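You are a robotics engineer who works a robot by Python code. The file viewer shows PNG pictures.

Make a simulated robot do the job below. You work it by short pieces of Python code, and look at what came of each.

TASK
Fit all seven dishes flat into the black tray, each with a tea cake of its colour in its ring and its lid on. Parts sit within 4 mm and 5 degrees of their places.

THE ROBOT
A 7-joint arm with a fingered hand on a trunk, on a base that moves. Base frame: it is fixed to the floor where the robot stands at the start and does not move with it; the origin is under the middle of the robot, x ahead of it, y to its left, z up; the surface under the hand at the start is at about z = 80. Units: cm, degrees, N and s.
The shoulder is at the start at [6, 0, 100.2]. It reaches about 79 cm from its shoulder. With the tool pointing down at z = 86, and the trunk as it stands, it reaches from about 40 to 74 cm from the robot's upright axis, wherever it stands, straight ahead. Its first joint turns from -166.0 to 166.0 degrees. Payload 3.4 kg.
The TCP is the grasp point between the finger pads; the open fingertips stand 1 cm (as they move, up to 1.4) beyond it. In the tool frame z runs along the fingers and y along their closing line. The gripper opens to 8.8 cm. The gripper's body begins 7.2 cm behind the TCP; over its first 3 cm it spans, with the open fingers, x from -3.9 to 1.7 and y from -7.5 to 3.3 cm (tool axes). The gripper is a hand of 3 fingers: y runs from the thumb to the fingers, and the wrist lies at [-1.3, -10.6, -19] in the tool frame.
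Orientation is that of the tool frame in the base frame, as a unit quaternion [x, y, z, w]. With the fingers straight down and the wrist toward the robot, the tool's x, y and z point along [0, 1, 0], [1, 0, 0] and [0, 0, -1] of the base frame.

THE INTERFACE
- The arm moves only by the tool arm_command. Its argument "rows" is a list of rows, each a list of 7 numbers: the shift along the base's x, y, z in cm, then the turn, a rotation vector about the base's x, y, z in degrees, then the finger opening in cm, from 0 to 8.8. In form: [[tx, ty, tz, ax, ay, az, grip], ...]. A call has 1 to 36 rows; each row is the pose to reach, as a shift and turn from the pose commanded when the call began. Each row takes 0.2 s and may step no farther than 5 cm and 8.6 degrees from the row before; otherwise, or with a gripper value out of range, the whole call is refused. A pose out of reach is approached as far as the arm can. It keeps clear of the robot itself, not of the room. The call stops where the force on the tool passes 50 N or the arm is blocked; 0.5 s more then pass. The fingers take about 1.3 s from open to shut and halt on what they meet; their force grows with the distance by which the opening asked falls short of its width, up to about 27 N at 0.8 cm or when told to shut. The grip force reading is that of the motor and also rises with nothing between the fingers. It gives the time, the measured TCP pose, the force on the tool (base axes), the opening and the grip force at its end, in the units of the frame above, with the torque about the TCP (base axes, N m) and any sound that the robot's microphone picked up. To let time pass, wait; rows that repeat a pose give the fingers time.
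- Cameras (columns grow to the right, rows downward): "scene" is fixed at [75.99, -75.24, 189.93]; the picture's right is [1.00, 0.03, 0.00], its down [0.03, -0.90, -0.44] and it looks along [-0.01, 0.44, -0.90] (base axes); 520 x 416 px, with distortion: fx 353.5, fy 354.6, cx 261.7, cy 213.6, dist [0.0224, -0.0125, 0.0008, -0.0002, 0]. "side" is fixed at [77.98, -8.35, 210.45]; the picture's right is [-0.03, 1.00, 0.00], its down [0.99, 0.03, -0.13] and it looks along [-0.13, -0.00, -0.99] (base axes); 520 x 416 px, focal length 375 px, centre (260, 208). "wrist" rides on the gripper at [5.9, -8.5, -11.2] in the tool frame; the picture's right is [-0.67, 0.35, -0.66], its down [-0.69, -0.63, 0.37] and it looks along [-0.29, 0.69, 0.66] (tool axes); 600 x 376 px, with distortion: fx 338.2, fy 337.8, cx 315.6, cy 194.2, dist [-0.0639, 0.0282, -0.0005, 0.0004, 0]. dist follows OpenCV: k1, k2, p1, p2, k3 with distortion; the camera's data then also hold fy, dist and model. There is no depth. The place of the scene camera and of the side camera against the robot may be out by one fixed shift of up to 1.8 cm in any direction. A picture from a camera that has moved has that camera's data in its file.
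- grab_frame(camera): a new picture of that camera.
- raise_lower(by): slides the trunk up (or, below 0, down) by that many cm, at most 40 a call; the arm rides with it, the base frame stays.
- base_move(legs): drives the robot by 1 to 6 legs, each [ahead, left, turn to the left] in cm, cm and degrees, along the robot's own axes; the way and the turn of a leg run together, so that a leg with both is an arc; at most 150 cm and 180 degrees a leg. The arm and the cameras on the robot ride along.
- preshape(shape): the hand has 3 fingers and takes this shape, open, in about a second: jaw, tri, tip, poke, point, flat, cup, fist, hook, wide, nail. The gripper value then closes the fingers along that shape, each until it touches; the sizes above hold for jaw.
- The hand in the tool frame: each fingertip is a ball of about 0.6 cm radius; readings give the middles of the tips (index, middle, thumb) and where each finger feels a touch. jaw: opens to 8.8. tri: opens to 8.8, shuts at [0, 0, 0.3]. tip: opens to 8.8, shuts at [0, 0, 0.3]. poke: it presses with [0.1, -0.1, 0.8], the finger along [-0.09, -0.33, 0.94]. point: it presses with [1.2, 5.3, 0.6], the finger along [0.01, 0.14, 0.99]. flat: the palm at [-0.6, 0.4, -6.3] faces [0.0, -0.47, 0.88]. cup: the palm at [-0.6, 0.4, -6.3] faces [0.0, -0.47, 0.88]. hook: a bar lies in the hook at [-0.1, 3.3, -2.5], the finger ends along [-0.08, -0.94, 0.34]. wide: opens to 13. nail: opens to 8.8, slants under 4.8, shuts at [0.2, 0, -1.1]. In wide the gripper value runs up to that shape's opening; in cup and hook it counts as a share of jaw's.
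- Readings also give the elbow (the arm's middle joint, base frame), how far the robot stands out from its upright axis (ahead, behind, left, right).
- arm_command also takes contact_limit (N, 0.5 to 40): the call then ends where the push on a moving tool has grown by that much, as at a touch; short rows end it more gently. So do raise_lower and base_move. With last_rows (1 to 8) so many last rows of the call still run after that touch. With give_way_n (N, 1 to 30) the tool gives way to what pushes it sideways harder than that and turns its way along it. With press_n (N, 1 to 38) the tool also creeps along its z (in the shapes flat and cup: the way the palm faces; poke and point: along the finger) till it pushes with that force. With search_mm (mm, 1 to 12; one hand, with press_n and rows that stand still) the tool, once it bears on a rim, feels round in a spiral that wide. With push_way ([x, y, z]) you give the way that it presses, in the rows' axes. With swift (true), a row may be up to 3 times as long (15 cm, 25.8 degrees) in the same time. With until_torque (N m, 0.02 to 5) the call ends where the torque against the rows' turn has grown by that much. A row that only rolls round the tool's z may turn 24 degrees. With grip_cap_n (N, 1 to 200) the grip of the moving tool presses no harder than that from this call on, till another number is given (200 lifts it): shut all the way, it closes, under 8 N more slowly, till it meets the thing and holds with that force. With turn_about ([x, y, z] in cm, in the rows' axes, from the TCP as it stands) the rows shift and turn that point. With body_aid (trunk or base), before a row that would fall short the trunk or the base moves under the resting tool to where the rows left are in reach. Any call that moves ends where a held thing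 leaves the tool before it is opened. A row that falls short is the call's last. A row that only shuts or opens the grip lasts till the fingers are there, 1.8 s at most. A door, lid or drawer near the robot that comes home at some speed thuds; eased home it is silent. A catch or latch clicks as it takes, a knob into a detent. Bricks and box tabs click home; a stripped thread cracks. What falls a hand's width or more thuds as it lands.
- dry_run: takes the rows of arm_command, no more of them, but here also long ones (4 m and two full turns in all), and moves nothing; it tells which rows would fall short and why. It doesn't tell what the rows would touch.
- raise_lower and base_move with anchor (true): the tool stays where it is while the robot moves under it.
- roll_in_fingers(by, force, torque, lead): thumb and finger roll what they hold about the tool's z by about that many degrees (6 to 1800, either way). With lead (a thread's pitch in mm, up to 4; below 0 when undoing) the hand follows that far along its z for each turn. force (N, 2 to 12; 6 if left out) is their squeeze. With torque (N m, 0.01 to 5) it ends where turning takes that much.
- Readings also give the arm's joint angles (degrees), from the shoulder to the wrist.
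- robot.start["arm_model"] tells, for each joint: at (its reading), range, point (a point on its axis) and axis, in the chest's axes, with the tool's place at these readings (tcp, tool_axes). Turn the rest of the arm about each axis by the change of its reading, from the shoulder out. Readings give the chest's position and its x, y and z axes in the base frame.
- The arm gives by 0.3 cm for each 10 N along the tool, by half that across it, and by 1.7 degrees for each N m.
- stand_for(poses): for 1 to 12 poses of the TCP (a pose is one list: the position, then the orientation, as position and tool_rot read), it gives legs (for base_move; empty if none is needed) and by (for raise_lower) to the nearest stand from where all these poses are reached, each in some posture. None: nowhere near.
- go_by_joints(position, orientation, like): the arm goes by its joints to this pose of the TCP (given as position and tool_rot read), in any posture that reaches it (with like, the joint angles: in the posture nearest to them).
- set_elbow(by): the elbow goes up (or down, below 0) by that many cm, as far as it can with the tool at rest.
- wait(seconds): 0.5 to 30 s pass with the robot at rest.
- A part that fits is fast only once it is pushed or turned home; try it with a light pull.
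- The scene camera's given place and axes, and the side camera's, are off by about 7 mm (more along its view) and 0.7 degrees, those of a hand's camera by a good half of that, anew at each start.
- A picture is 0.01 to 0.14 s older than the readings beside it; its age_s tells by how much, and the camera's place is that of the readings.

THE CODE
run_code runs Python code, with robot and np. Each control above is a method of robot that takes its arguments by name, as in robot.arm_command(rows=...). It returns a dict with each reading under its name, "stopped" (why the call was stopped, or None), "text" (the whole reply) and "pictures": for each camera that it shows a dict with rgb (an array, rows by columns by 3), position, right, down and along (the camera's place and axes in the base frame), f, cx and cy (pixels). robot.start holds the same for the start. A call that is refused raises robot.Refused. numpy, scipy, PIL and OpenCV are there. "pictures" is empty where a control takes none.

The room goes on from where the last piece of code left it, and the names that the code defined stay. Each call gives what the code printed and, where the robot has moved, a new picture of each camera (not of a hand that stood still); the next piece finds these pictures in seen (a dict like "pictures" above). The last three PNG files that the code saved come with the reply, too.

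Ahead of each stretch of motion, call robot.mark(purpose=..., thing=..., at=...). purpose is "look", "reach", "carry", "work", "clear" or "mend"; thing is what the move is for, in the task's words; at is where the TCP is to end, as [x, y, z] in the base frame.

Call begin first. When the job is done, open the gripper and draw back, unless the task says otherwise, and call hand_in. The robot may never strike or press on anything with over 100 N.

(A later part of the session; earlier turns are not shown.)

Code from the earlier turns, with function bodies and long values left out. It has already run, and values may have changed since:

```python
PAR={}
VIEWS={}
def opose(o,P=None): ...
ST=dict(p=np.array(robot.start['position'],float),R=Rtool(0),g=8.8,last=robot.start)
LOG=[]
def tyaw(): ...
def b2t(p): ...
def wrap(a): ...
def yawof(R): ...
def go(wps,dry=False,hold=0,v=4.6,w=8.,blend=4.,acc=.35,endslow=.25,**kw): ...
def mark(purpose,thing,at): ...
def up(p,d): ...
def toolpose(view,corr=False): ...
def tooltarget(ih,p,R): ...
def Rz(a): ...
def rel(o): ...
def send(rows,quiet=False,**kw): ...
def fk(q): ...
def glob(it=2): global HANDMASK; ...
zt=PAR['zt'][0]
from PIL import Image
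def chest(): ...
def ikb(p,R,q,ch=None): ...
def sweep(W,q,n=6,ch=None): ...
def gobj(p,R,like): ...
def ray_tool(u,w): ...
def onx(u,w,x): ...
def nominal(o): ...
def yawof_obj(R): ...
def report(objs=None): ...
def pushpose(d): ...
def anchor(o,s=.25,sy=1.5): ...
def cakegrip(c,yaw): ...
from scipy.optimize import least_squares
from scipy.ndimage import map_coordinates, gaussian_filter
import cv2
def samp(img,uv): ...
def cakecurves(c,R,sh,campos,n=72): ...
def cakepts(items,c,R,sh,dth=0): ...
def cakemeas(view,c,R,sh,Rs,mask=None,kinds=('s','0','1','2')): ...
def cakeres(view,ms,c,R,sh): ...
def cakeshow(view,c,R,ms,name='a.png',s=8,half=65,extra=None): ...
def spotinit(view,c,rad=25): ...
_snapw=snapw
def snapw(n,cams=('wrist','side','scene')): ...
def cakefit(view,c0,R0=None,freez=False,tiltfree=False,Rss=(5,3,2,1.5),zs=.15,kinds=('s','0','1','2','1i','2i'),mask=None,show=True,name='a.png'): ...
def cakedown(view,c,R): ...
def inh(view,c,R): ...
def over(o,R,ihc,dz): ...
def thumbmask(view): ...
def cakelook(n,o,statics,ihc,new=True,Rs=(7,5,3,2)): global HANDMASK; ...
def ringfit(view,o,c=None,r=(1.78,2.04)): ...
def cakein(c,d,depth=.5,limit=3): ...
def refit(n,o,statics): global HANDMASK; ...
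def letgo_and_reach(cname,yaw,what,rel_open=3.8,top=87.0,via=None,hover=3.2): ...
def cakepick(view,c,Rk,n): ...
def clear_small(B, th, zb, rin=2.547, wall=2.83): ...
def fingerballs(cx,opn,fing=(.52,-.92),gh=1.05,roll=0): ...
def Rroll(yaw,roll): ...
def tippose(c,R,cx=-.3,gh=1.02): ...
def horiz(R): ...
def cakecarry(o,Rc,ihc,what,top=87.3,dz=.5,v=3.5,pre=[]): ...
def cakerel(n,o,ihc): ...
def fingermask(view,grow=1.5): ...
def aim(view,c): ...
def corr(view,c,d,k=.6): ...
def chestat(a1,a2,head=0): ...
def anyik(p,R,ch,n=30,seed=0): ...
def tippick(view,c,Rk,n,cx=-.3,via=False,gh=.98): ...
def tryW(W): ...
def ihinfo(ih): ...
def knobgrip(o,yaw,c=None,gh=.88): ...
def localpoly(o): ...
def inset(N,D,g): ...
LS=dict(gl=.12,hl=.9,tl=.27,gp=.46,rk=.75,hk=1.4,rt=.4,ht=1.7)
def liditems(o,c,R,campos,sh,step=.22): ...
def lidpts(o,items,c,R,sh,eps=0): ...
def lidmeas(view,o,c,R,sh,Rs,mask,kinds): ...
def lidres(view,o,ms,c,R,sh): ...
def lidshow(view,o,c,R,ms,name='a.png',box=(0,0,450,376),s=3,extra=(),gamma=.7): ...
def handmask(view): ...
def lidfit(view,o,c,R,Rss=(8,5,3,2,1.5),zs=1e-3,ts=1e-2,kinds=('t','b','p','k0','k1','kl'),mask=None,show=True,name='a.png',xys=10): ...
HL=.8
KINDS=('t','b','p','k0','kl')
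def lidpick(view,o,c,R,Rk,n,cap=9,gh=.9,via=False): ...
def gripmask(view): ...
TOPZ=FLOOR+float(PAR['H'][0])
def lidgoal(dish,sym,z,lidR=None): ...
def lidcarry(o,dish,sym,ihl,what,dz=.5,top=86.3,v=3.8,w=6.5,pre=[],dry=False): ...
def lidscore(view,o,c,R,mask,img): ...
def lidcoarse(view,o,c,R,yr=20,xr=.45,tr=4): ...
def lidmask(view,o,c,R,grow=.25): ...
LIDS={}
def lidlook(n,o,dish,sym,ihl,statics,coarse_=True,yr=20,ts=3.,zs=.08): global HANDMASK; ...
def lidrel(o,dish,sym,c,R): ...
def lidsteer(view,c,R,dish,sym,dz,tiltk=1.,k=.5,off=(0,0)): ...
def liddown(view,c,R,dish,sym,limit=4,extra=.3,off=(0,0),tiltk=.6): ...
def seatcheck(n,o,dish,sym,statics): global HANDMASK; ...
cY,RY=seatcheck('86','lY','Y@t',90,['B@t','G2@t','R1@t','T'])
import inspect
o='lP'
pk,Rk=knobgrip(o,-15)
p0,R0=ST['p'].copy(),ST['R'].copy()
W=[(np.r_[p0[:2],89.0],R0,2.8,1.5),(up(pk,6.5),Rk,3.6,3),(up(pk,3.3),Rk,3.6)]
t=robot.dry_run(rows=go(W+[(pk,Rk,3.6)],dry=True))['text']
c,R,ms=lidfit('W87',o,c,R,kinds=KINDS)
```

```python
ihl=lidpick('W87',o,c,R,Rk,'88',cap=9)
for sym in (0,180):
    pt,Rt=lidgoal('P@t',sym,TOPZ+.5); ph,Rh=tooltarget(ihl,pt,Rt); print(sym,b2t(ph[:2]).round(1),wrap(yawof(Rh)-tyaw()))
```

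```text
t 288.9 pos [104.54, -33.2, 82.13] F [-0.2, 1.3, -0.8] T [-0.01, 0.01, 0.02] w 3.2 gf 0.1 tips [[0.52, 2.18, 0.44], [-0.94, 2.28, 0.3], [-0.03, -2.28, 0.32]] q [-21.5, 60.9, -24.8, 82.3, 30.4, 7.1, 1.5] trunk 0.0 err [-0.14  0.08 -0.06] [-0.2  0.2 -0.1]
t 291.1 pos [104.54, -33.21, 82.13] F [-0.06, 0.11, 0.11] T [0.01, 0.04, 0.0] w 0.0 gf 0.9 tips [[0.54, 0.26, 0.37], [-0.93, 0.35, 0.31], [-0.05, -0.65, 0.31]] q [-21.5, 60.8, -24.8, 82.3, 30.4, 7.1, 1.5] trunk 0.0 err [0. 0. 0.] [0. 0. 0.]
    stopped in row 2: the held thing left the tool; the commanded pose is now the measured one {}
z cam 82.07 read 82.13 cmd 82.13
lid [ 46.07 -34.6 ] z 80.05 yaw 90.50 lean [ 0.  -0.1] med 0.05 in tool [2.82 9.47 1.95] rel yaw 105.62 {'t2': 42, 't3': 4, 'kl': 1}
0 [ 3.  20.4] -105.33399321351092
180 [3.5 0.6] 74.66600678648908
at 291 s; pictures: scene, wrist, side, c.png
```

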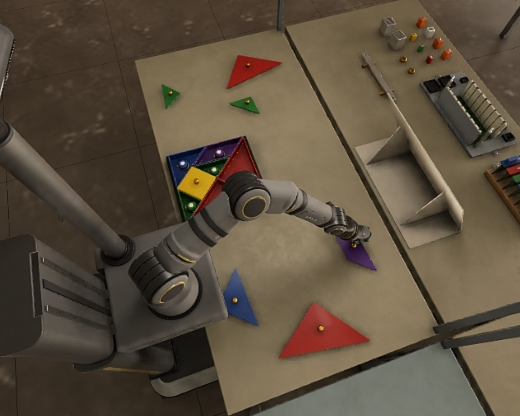

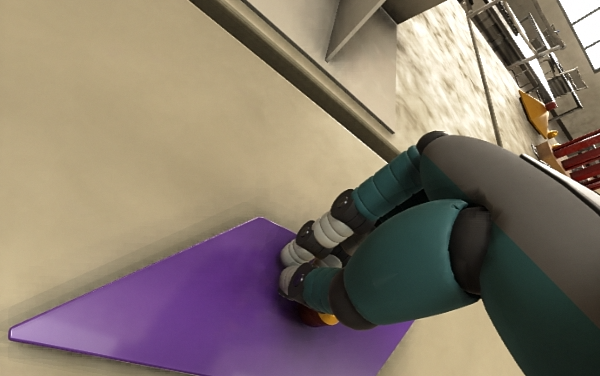

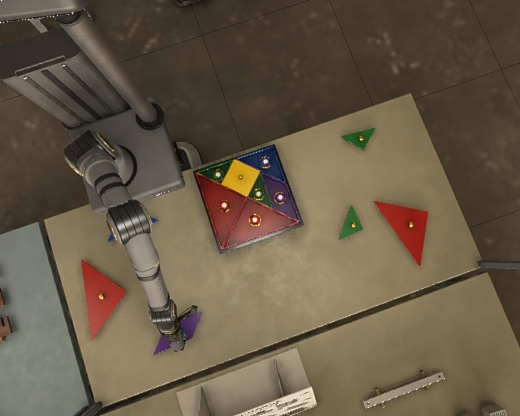

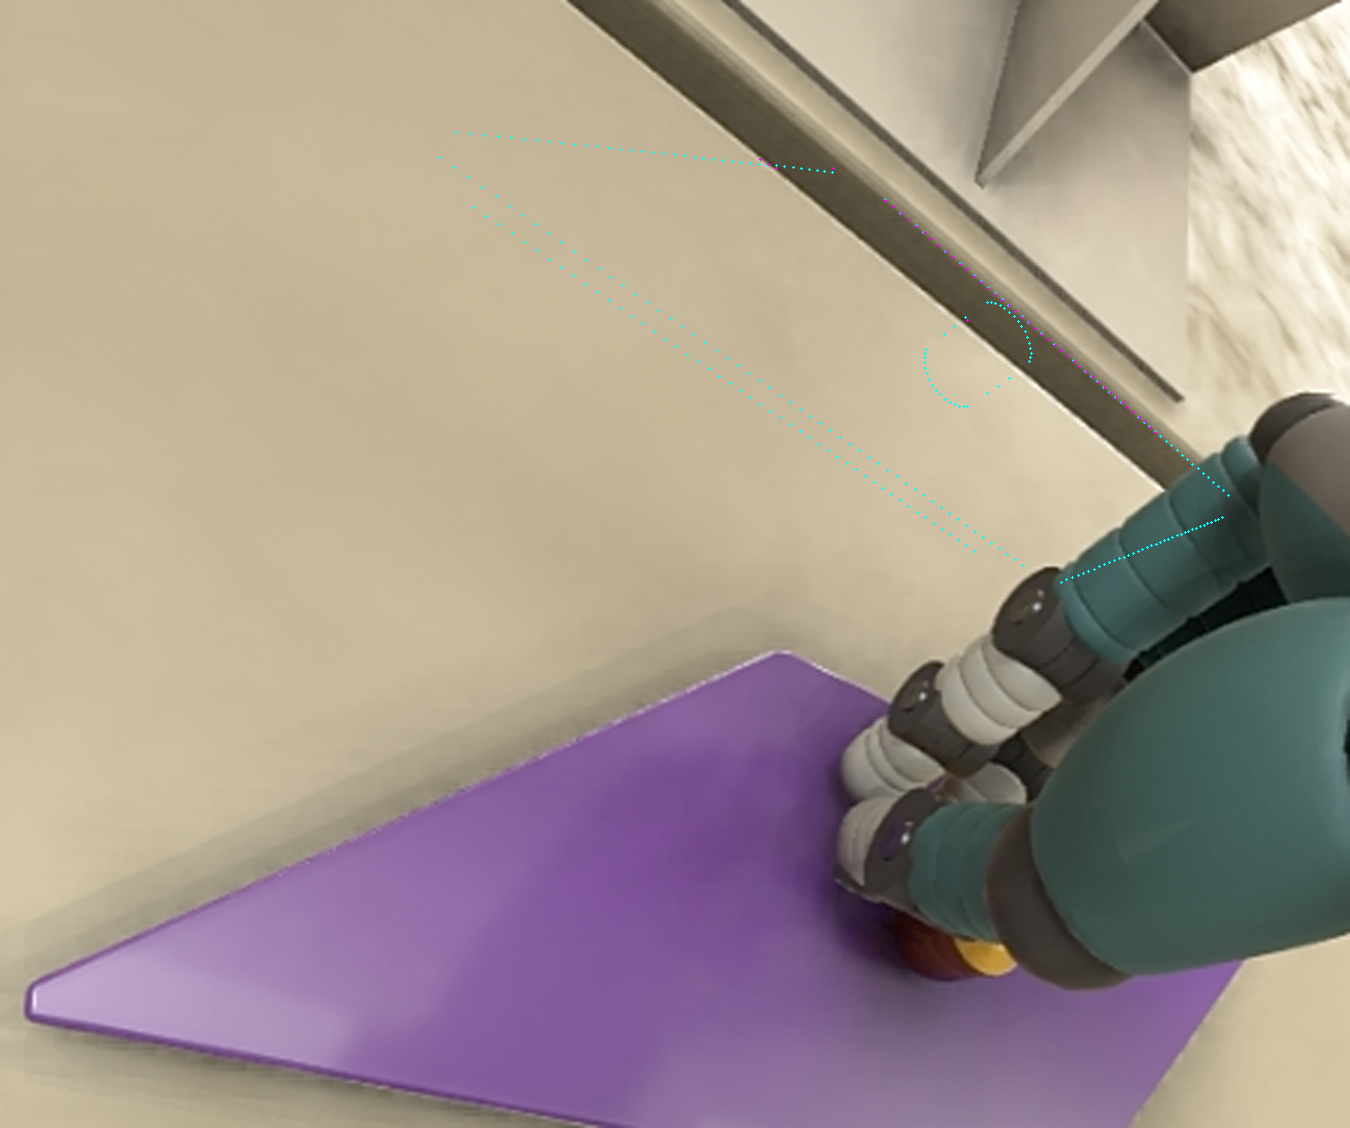

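```python
c87,R87=c.copy(),R.copy()
tp,tR=toolpose('W88'); print('knob before, in tool',(tR.T@(c87-tp)).round(2), 'by reading',(tR.T@(c87-np.array(ST['last']['position']))).round(2))
img=np.sqrt(gaussian_filter(VIEWS['W88']['rgb'].astype(float),(1.2,1.2,0)))*16; mask=gripmask('W88'); best=[]
for dy in np.arange(-15,15.1,2):
    for dx in np.arange(-2.6,-.9,.2):
        for dz in np.arange(-1.2,.9,.2):
            cc=c87+tR[:,0]*dx+tR[:,1]*dz; cc[2]=c87[2]
            best.append((lidscore('W88',o,cc,Rz(dy)@R87,mask,img),dy,dx,dz))
best.sort(reverse=True); print(np.round(best[:3],2)); _,dy,dx,dz=best[0]
cc=c87+tR[:,0]*dx+tR[:,1]*dz; cc[2]=c87[2]
c,R,ms=lidfit('W88',o,cc,Rz(dy)@R87,Rss=(5,3,2,1.5),kinds=('t','b'),mask=mask)
print(len(LOG))
prev=None
for i,l in enumerate(LOG):
    g=l.get('grasp_force',0)
    if g>2 and (prev is None or prev<=2): print(i,l['t'],l['shape'],l['grip_width'],g,l['fingertips'],[ (k,l[k]) for k in l if 'touch' in k])
    prev=g
for l in LOG[-12:]: print(l['t'],l['shape'],l['grip_width'],l['grasp_force'],l['fingertips'],[ (k,l[k]) for k in l if 'touch' in k])
```

```text
knob before, in tool [-0.5   0.1   1.99] by reading [-0.52  0.04  2.05]
[[31.97  5.   -1.2  -0.6 ]
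 [31.65  3.   -1.4  -0.8 ]
 [29.61  3.   -1.2  -1.  ]]
lid [ 35.11 -36.48] z 80.08 yaw 93.78 lean [0. 0.] med 0.26 in tool [-1.85 -0.62  2.  ] rel yaw 108.89 {'b0': 22, 't1': 6, 't2': 3, 't3': 37}
115
3 7.4 jaw 0.01 27.3 [[0.88, 0.25, 0.29], [-0.81, 0.46, 0.37], [-0.03, -0.58, 0.18]] [('touch', [[0.65, -0.13, 0.32], [-0.73, 0.17, 0.24], [0.19, -0.35, 0.2]])]
11 24.5 jaw 0.09 27.0 [[0.53, 0.46, 0.31], [-0.81, 0.31, 0.31], [0.07, -0.87, 0.21]] [('touch', [[0.48, -0.12, 0.25], [-0.94, -0.13, 0.33], [0.03, -0.42, 0.18]])]
18 41.7 jaw 0.02 26.6 [[0.5, 0.45, 0.24], [-0.64, 0.49, 0.3], [0.11, -0.48, 0.25]] [('touch', [[0.49, 0.22, 0.25], [-0.62, 0.11, 0.17], [-0.02, -0.22, 0.15]])]
25 59.2 jaw 0.0 27.1 [[0.54, 0.44, 0.38], [-0.93, 0.44, 0.33], [-0.08, -0.55, 0.19]] [('touch', [[0.43, 0.2, 0.26], [-0.92, 0.07, 0.4], [-0.03, -0.24, 0.22]])]
34 80.4 jaw 0.02 27.3 [[0.5, 0.41, 0.28], [-1.18, 0.29, 0.17], [0.03, -0.68, 0.22]] [('touch', [[0.48, 0.14, 0.32], [-1.39, 0.07, 0.56], [0.06, -0.26, 0.1]])]
45 107.6 jaw 0.0 27.6 [[0.44, 0.09, 0.27], [-0.75, 0.6, 0.33], [-0.18, -0.54, 0.23]] [('touch', [[0.44, -0.11, 0.33], [-0.76, 0.35, 0.29], [-0.12, -0.24, 0.3]])]
56 134.2 jaw 2.75 5.1 [[0.56, 2.1, 0.27], [-1.01, 1.95, 0.28], [0.0, -2.11, 0.24]] [('touch', [[0.41, 1.72, 0.28], [-0.65, 1.59, 0.39], [-0.06, -1.67, 0.26]])]
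62 145.8 jaw 2.74 4.4 [[0.47, 1.89, 0.24], [-0.85, 2.0, 0.36], [-0.03, -2.06, 0.3]] [('touch', [[0.36, 1.58, 0.25], [-0.83, 1.66, 0.28], [-0.03, -1.7, 0.33]])]
68 161.0 tip 2.65 5.8 [[-0.04, 1.73, 0.41], [-0.67, -0.39, -4.47], [-0.01, -2.2, 0.36]] [('touch', [[-0.07, 1.43, 0.46], None, [0.0, -1.97, 0.31]])]
74 173.8 tip 2.93 5.8 [[0.01, 2.07, 0.33], [-0.64, -0.35, -4.49], [0.08, -2.03, 0.21]] [('touch', [[0.02, 1.71, 0.31], None, [-0.04, -1.68, 0.19]])]
81 194.6 tip 2.77 6.1 [[0.01, 1.89, 0.41], [-0.72, -0.27, -4.42], [0.09, -2.12, 0.27]] [('touch', [[0.03, 1.61, 0.44], None, [0.03, -1.8, 0.31]])]
87 210.0 tip 2.77 6.2 [[-0.05, 1.9, 0.28], [-0.71, -0.35, -4.53], [0.04, -2.22, 0.31]] [('touch', [[0.15, 1.63, 0.41], None, [0.18, -1.7, 0.26]])]
94 233.0 jaw 0.0 26.3 [[0.49, 0.33, 0.28], [-1.11, 0.38, 0.19], [0.02, -0.7, 0.18]] [('touch', [[0.46, 0.03, 0.41], [-1.19, 0.09, 0.64], [-0.01, -0.4, 0.02]])]
101 254.6 jaw 2.74 5.7 [[0.55, 1.86, 0.36], [-0.97, 1.94, 0.41], [0.0, -2.09, 0.26]] [('touch', [[0.38, 1.53, 0.32], [-0.94, 1.52, 0.38], [-0.15, -1.71, 0.25]])]
107 271.5 jaw 0.78 9.4 [[0.64, 0.79, 0.26], [-0.89, 1.08, 0.24], [0.1, -0.91, 0.09]] [('touch', [[0.3, 0.61, 0.34], [-0.64, 0.79, 0.3], [-0.03, -0.59, 0.25]])]
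261.8 jaw 2.63 5.9 [[0.59, 1.75, 0.25], [-0.91, 1.9, 0.31], [-0.09, -2.16, 0.3]] [('touch', [[0.42, 1.37, 0.35], [-0.87, 1.59, 0.36], [-0.16, -1.63, 0.23]])]
263.3 jaw 3.92 0.1 [[0.59, 2.46, 0.35], [-0.96, 2.47, 0.41], [0.05, -2.7, 0.19]] []
268.2 jaw 3.62 0.0 [[0.46, 2.39, 0.41], [-0.96, 2.47, 0.41], [-0.01, -2.54, 0.34]] []
269.9 jaw 3.16 0.0 [[0.52, 2.2, 0.47], [-0.87, 2.25, 0.34], [-0.03, -2.27, 0.31]] []
271.5 jaw 0.78 9.4 [[0.64, 0.79, 0.26], [-0.89, 1.08, 0.24], [0.1, -0.91, 0.09]] [('touch', [[0.3, 0.61, 0.34], [-0.64, 0.79, 0.3], [-0.03, -0.59, 0.25]])]
277.6 jaw 0.64 9.1 [[0.53, 0.61, 0.3], [-1.1, 1.07, 0.29], [0.01, -0.96, 0.34]] [('touch', [[0.18, 0.39, 0.27], [-0.76, 0.8, 0.3], [-0.04, -0.6, 0.29]])]
279.6 jaw 0.64 9.0 [[0.53, 0.61, 0.3], [-1.1, 1.07, 0.29], [0.01, -0.96, 0.34]] [('touch', [[0.3, 0.45, 0.3], [-0.83, 0.81, 0.33], [-0.07, -0.59, 0.3]])]
281.8 jaw 0.87 8.8 [[0.38, 0.6, 0.18], [-1.1, 1.07, 0.29], [-0.07, -0.98, 0.18]] [('touch', [[0.19, 0.41, 0.22], [-0.76, 0.77, 0.34], [-0.09, -0.66, 0.16]])]
282.9 jaw 2.34 0.0 [[0.47, 1.8, 0.34], [-1.02, 1.93, 0.27], [-0.01, -1.94, 0.19]] []
287.0 jaw 3.48 0.0 [[0.5, 2.28, 0.39], [-0.83, 2.42, 0.46], [0.01, -2.53, 0.18]] []
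288.9 jaw 3.2 0.1 [[0.52, 2.18, 0.44], [-0.94, 2.28, 0.3], [-0.03, -2.28, 0.32]] []
291.1 jaw 0.0 0.9 [[0.54, 0.26, 0.37], [-0.93, 0.35, 0.31], [-0.05, -0.65, 0.31]] []
at 291 s; pictures: a.png
```

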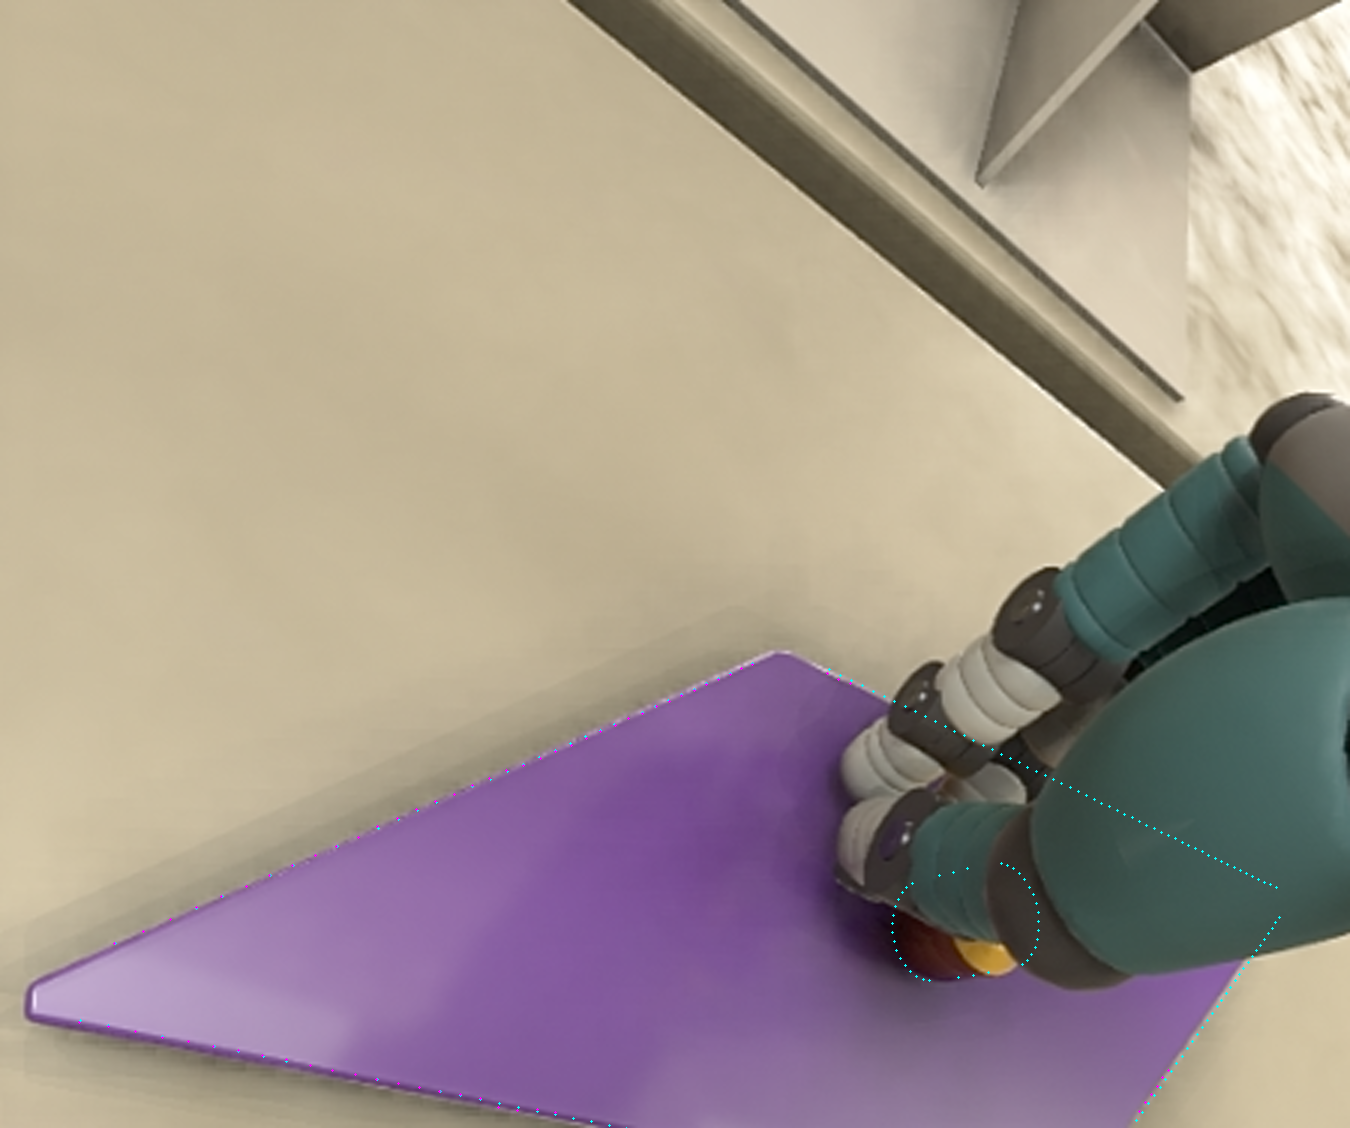

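```python
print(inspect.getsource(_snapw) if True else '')
print(toolpose('W87')[0].round(2),toolpose('W87',True)[0].round(2),LOG[-3]['position'],PAR['v_W87'])
print(toolpose('W88')[0].round(2),toolpose('W88',True)[0].round(2),LOG[-1]['position'],PAR['v_W88'])
print(c87,c)
for l in LOG[-3:]: print(l['position'],l['tool_rot'],l['joint angles'],l['chest position'])
print(VIEWS['W87'].keys())
```

```text
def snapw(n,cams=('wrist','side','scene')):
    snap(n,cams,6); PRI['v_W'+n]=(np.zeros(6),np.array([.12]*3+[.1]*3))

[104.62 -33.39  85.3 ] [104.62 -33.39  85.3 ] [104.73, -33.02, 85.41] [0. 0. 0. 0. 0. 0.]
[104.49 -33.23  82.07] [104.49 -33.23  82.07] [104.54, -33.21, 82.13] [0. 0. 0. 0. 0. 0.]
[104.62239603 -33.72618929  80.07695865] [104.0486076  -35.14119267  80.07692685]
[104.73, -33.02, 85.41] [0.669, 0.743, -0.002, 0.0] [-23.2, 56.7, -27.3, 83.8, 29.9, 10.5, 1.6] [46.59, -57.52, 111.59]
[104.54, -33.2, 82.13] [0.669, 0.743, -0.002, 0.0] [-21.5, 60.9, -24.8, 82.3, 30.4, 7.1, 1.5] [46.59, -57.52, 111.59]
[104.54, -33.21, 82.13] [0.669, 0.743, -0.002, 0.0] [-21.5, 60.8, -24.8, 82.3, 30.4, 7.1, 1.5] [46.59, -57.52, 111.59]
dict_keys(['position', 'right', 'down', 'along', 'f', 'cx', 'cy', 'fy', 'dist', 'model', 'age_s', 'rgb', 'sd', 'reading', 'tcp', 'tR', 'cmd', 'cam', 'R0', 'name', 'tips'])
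at 291 s; pictures: none, as the robot has not moved
```

```python
def knobshift(view,c,want=(-.12,0.)):
    tp,tR=toolpose(view,True); k=tR.T@(c-tp); d=tR[:,0]*(k[0]-want[0])+tR[:,1]*(k[1]-want[1]); d[2]=0
    print('knob in tool',k.round(2),'shift',d.round(2)); return d,k
d,k=knobshift('W88',c)
mark('mend','lid of the parallelogram dish',ST['p']+d)
r=send([[0,0,0,0,0,0,3.4],list(np.r_[d*.4,0,0,0,3.4]),list(np.r_[d*.85,0,0,0,3.2]),list(np.r_[d,0,0,0,3.0])],contact_limit=5)
snapw('89',('wrist',)); 
c,R,ms=lidfit('W89',o,c,R,kinds=KINDS,zs=.08,ts=.3); d,k=knobshift('W89',c)
```

```text
knob in tool [-1.85 -0.62  2.  ] shift [-0.44 -1.78  0.  ]
t 293.3 pos [104.05, -34.95, 82.1] F [0.1, -0.1, -0.4] T [-0.01, -0.01, 0.0] w 3.01 gf 0.0 tips [[0.54, 2.17, 0.3], [-0.89, 2.07, 0.35], [0.04, -2.16, 0.31]] q [-17.8, 58.1, -21.3, 86.3, 29.1, 4.1, -1.3] trunk 0.0 err [-0.05  0.04 -0.03] [0. 0. 0.]
lid [ 35.09 -36.57] z 80.02 yaw 94.25 lean [2.  0.4] med 0.14 in tool [-0.08  0.04  1.99] rel yaw 109.36 {'b0': 54, 't1': 1, 't2': 13, 't3': 36, 'k0': 10, 'kl': 2}
knob in tool [-0.08  0.04  1.99] shift [0.04 0.04 0.  ]
at 293 s; pictures: scene, wrist, side, a.png
```

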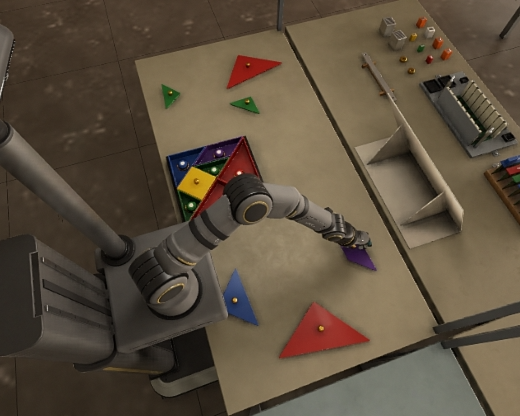

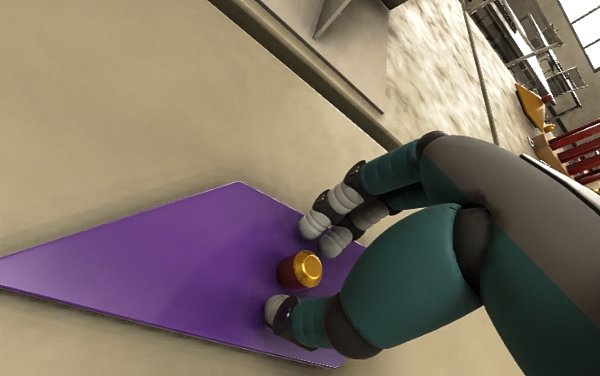

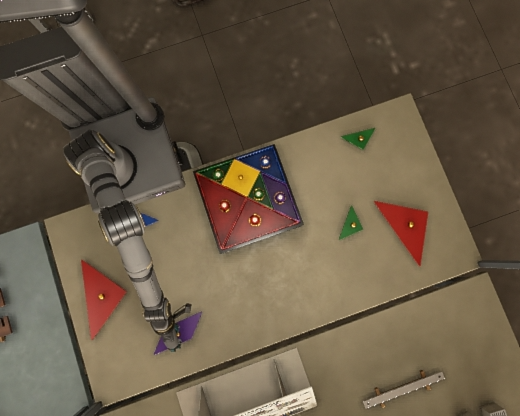

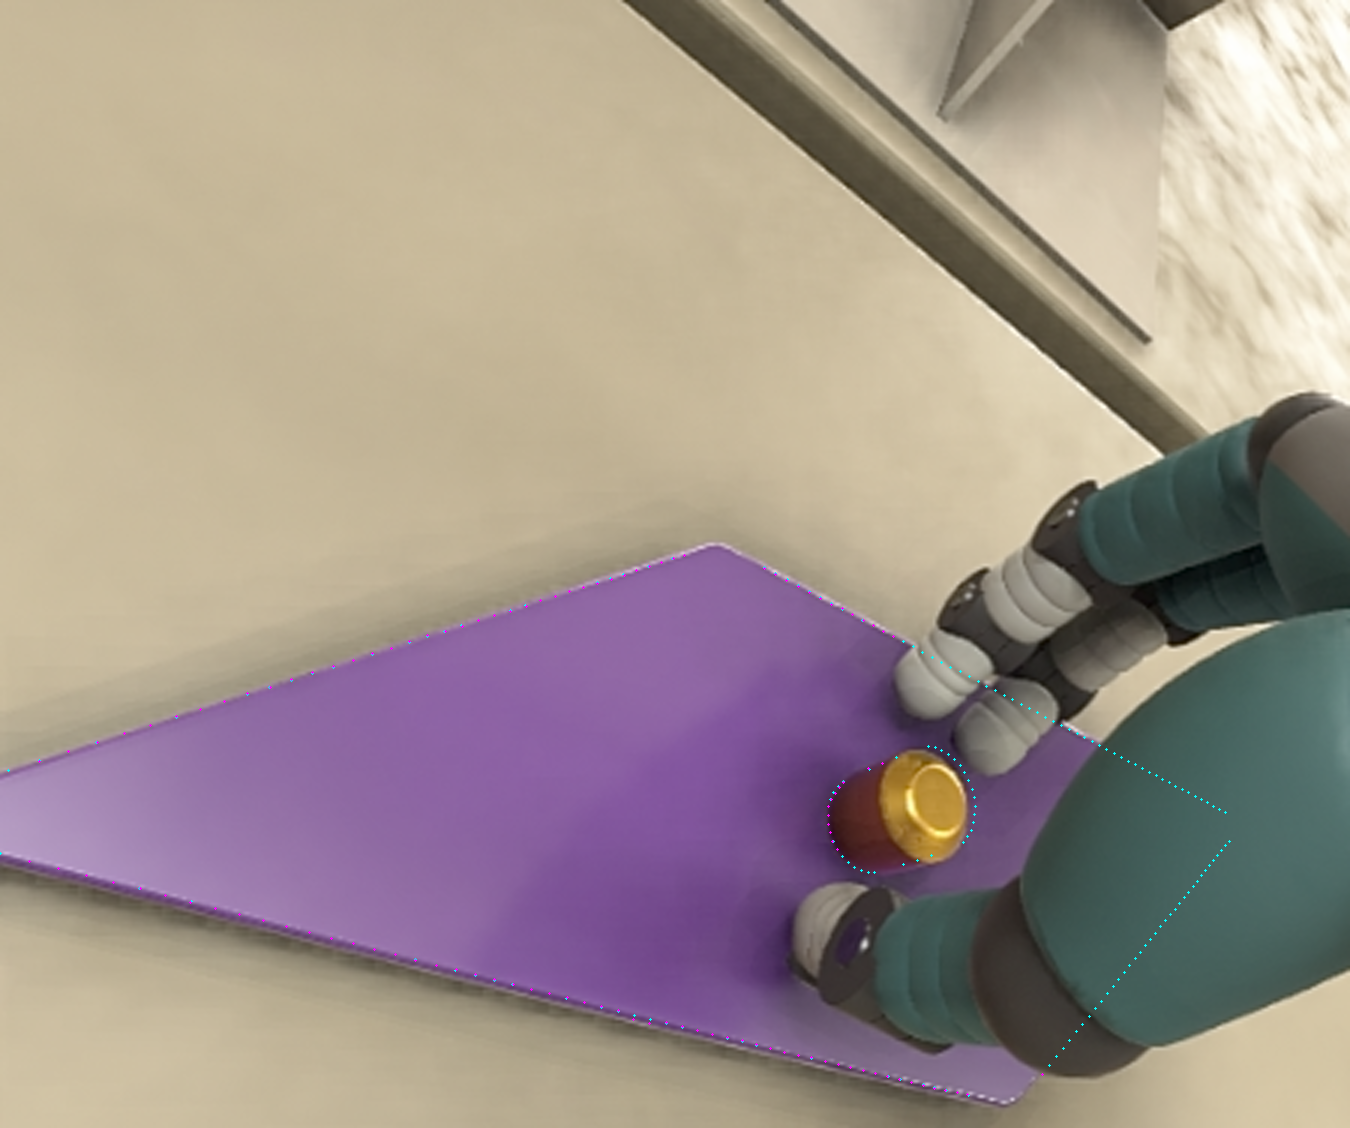

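```python
def lidshut(o,c,R,n,cap=6,d=np.zeros(3)):
    rows=([list(np.r_[d,0,0,0,ST['g']])] if np.linalg.norm(d)>.1 else [])
    dd=d if rows else np.zeros(3)
    r=send(rows+[list(np.r_[dd,0,0,0,0])]*2,grip_cap_n=cap); print('touch',r.get('touch'))
    snapw(n,('wrist',)); w='W'+n
    if r['stopped']: return None
    c2,R2_,_=lidfit(w,o,c,R,Rss=(12,8,5,3,2,1.5),kinds=('t','b'),zs=.08,ts=.5,mask=gripmask(w),name='c.png')
    return inh(w,c2,R2_)
c,R,ms=lidfit('W89',o,np.r_[c[:2],zt],Rz(yawof_obj(R)),kinds=KINDS,zs=.08); d,k=knobshift('W89',c)
ihl=lidshut(o,c,R,'90',cap=6)
```

```text
lid [ 35.13 -36.58] z 80.00 yaw 94.10 lean [0. 0.] med 0.28 in tool [-0.08  0.08  2.01] rel yaw 109.21 {'b0': 54, 't1': 1, 't2': 13, 't3': 36, 'k0': 10, 'kl': 2}
knob in tool [-0.08  0.08  2.01] shift [0.08 0.05 0.  ]
t 295.0 pos [104.03, -34.91, 82.09] F [0.05, -0.27, 0.03] T [0.0, -0.01, 0.05] w 0.85 gf 4.1 tips [[0.44, 1.05, 0.25], [-0.89, 0.91, 0.37], [-0.04, -1.25, 0.33]] q [-17.9, 58.2, -21.3, 86.3, 29.1, 4.1, -1.3] trunk 0.0 err [-0.07  0.08 -0.04] [0. 0. 0.]
    None {'touch': [[0.4, 0.69, 0.27], [-0.53, 0.52, 0.37], [0.09, -0.66, 0.28]]}
touch [[0.4, 0.69, 0.27], [-0.53, 0.52, 0.37], [0.09, -0.66, 0.28]]
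lid [ 35.21 -36.55] z 79.99 yaw 94.01 lean [1.7 0.3] med 0.1 in tool [-0.07  0.17  2.02] rel yaw 109.11 {'b0': 55, 't2': 13, 't3': 37}
at 295 s; pictures: scene, wrist, side, a.png, c.png
```

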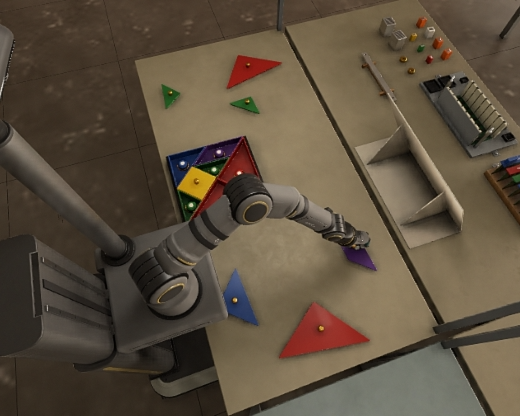

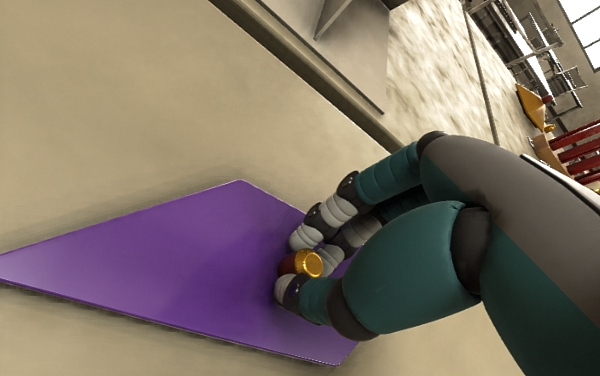

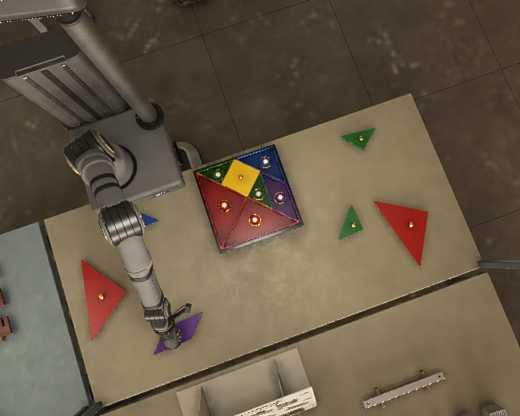

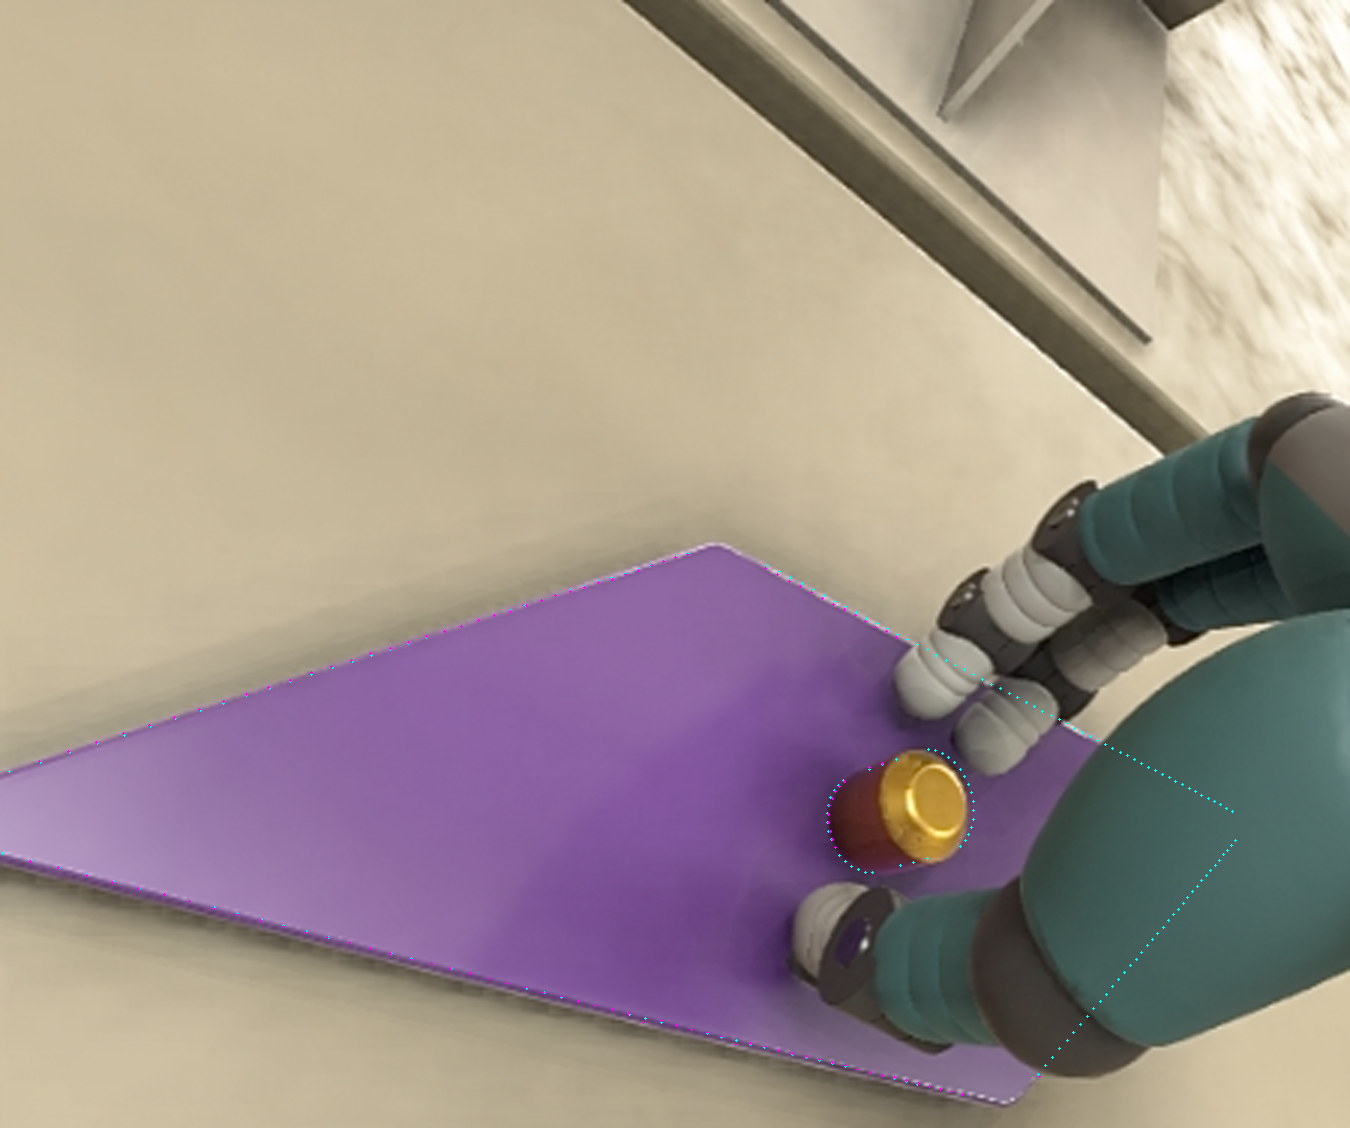

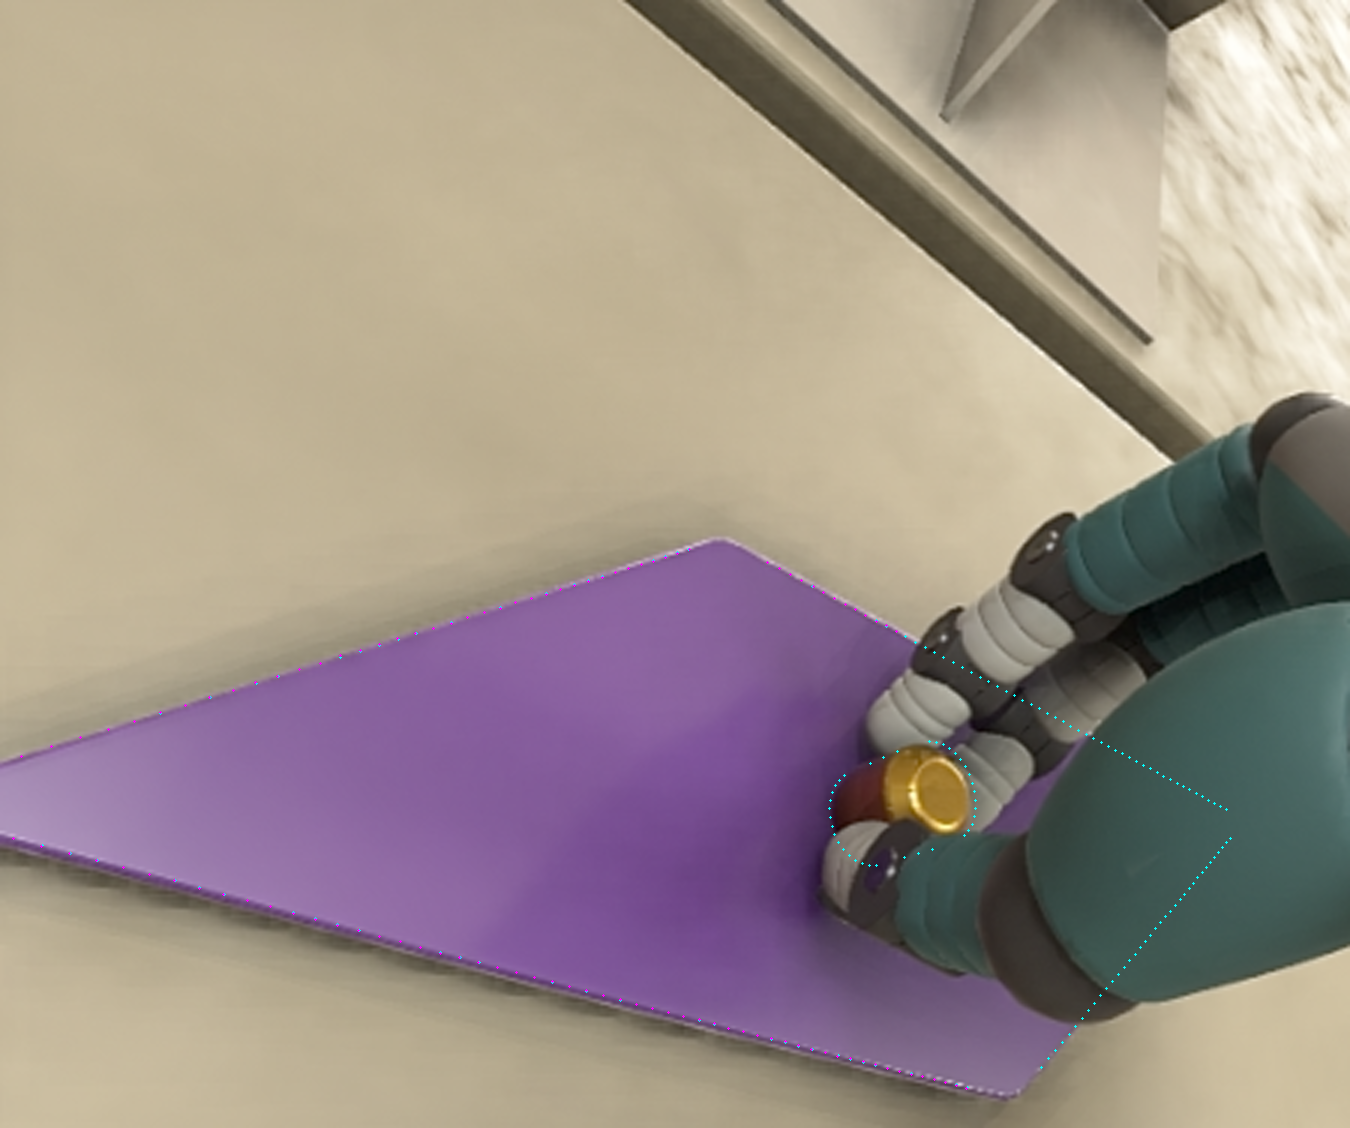

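```python
c,R,ms=lidfit('W90',o,np.r_[c[:2],zt],Rz(yawof_obj(R)),Rss=(5,3,2,1.5),kinds=('t','b'),zs=.08,mask=gripmask('W90'),show=True)
ihl=inh('W90',c,R); print(ihl[0])
dish,sym='P@t',180
PAR_P_old=PAR['P@t'].copy(); print(PAR['P@t'],nominal('P@t'),rel('P@t'))
r=lidcarry(o,dish,sym,ihl,'lid of the parallelogram dish',dz=.6,top=87.0)
snapw('91',('wrist',)); print(r.get('touch'))
```

```text
lid [ 35.27 -36.53] z 79.86 yaw 93.90 lean [0. 0.] med 0.15 in tool [-0.04  0.22  2.15] rel yaw 109.00 {'b0': 55, 't2': 13, 't3': 37}
[-0.03985366  0.21564311  2.14754277]
[57.43035857 -2.77920201 21.3601239 ] (array([ 3.48125, 10.44375]), np.float64(0.0)) ('tray xy', array([ 3.25, 10.49]), 'z', np.float64(81.3), 'yaw', np.float64(0.3), 'lean(e1,e2)', array([0., 0.]), 'low z', array([81.3, 81.3, 81.3, 81.3]))
tool at [ 3.1 10.3] yaw 71
20 every row is in reach
t 299.5 pos [57.21, -2.87, 87.09] F [-0.3, 0.27, -0.9] T [0.02, -0.03, -0.02] w 0.91 gf 6.2 tips [[0.44, 1.05, 0.25], [-0.89, 0.91, 0.37], [0.11, -1.3, 0.23]] q [-49.5, 44.3, 12.3, 97.5, 6.7, 3.3, -21.9] trunk 0.0 err [-0.18  0.11 -0.11] [-0.1 -0.1 -0.1]
    None {'touch': [[0.39, 0.67, 0.36], [-0.63, 0.62, 0.38], [0.0, -0.78, 0.39]]}
[[0.39, 0.67, 0.36], [-0.63, 0.62, 0.38], [0.0, -0.78, 0.39]]
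at 300 s; pictures: scene, wrist, side, a.png
```

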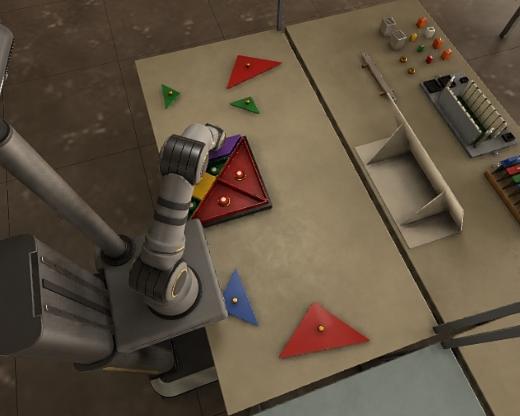

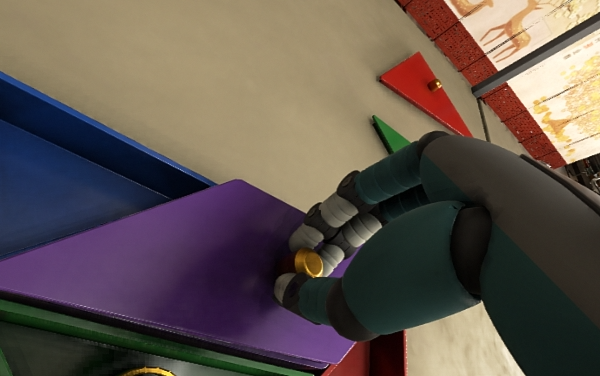

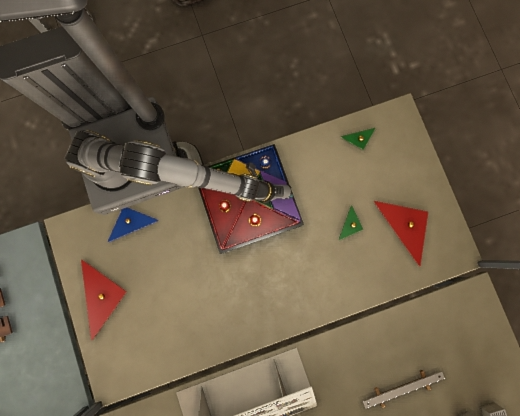

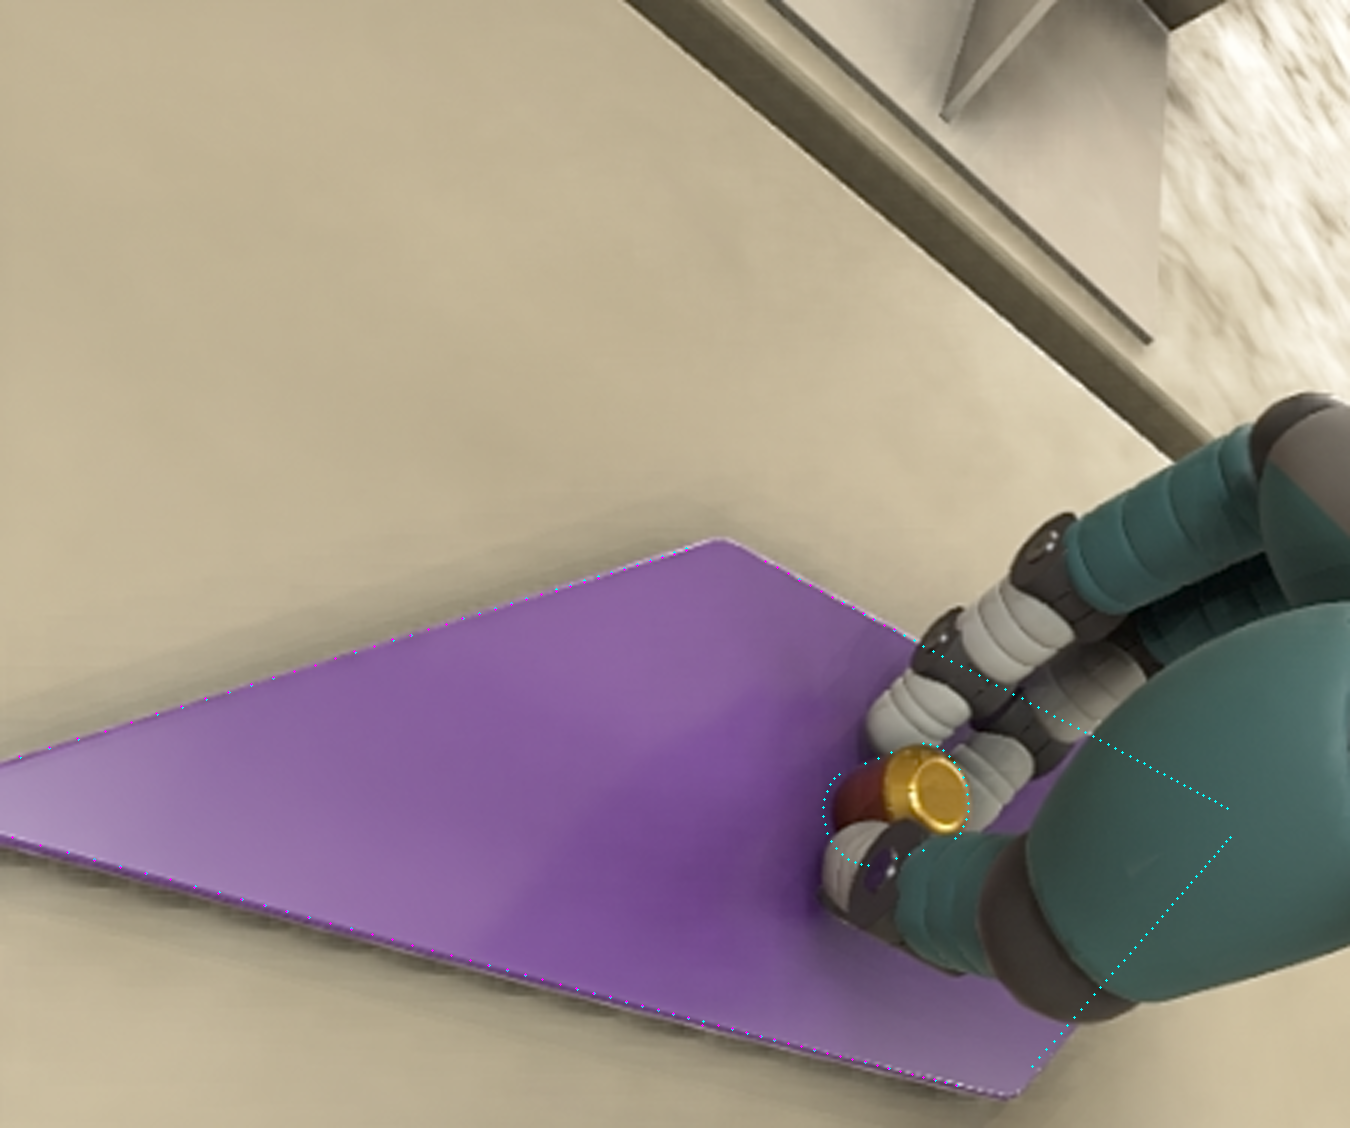

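```python
def fitgl(view,o,c,R,zin,kinds=('t','b')):
    tp,tR=toolpose(view,True); c=np.r_[c[:2],tp[2]-zin]; x=np.r_[c[:2],0,LS['gl']]; mask=gripmask(view)
    for Rs in (3,2,1.5):
        L=dict(LS,gl=x[3]); ms=lidmeas(view,o,np.r_[x[:2],c[2]],Rz(x[2])@R,L,Rs,mask,kinds)
        sol=least_squares(lambda x:lidres(view,o,ms,np.r_[x[:2],c[2]],Rz(x[2])@R,dict(LS,gl=x[3])),x,loss='soft_l1',f_scale=.3); x=sol.x
    cc=np.r_[x[:2],c[2]]; print(view,'gl %.3f'%x[3],'in tool',(tR.T@(cc-tp)).round(2),'med',np.median(np.abs(sol.fun)).round(2)); return cc,Rz(x[2])@R,x[3]
c90,R90,gl=fitgl('W90',o,c,R,2.0)
cc,RR,_=fitgl('W89',o,c90-np.array([.08,0,0]),R,2.0)
cc,RR,_=fitgl('W87',o,c87,R87,5.27)
im=VIEWS['W91']['rgb'][40:376,0:450].astype(float); im=(255*(im/255)**.55).astype(np.uint8); Image.fromarray(cv2.resize(im,None,fx=3,fy=3,interpolation=cv2.INTER_CUBIC)).save('a.png')
```

```text
W90 gl 0.163 in tool [0.02 0.12 2.  ] med 0.18
W89 gl 0.164 in tool [0.01 0.   2.  ] med 0.2
W87 gl 0.167 in tool [-0.25 -0.05  5.27] med 0.27
at 300 s; pictures: a.png
```

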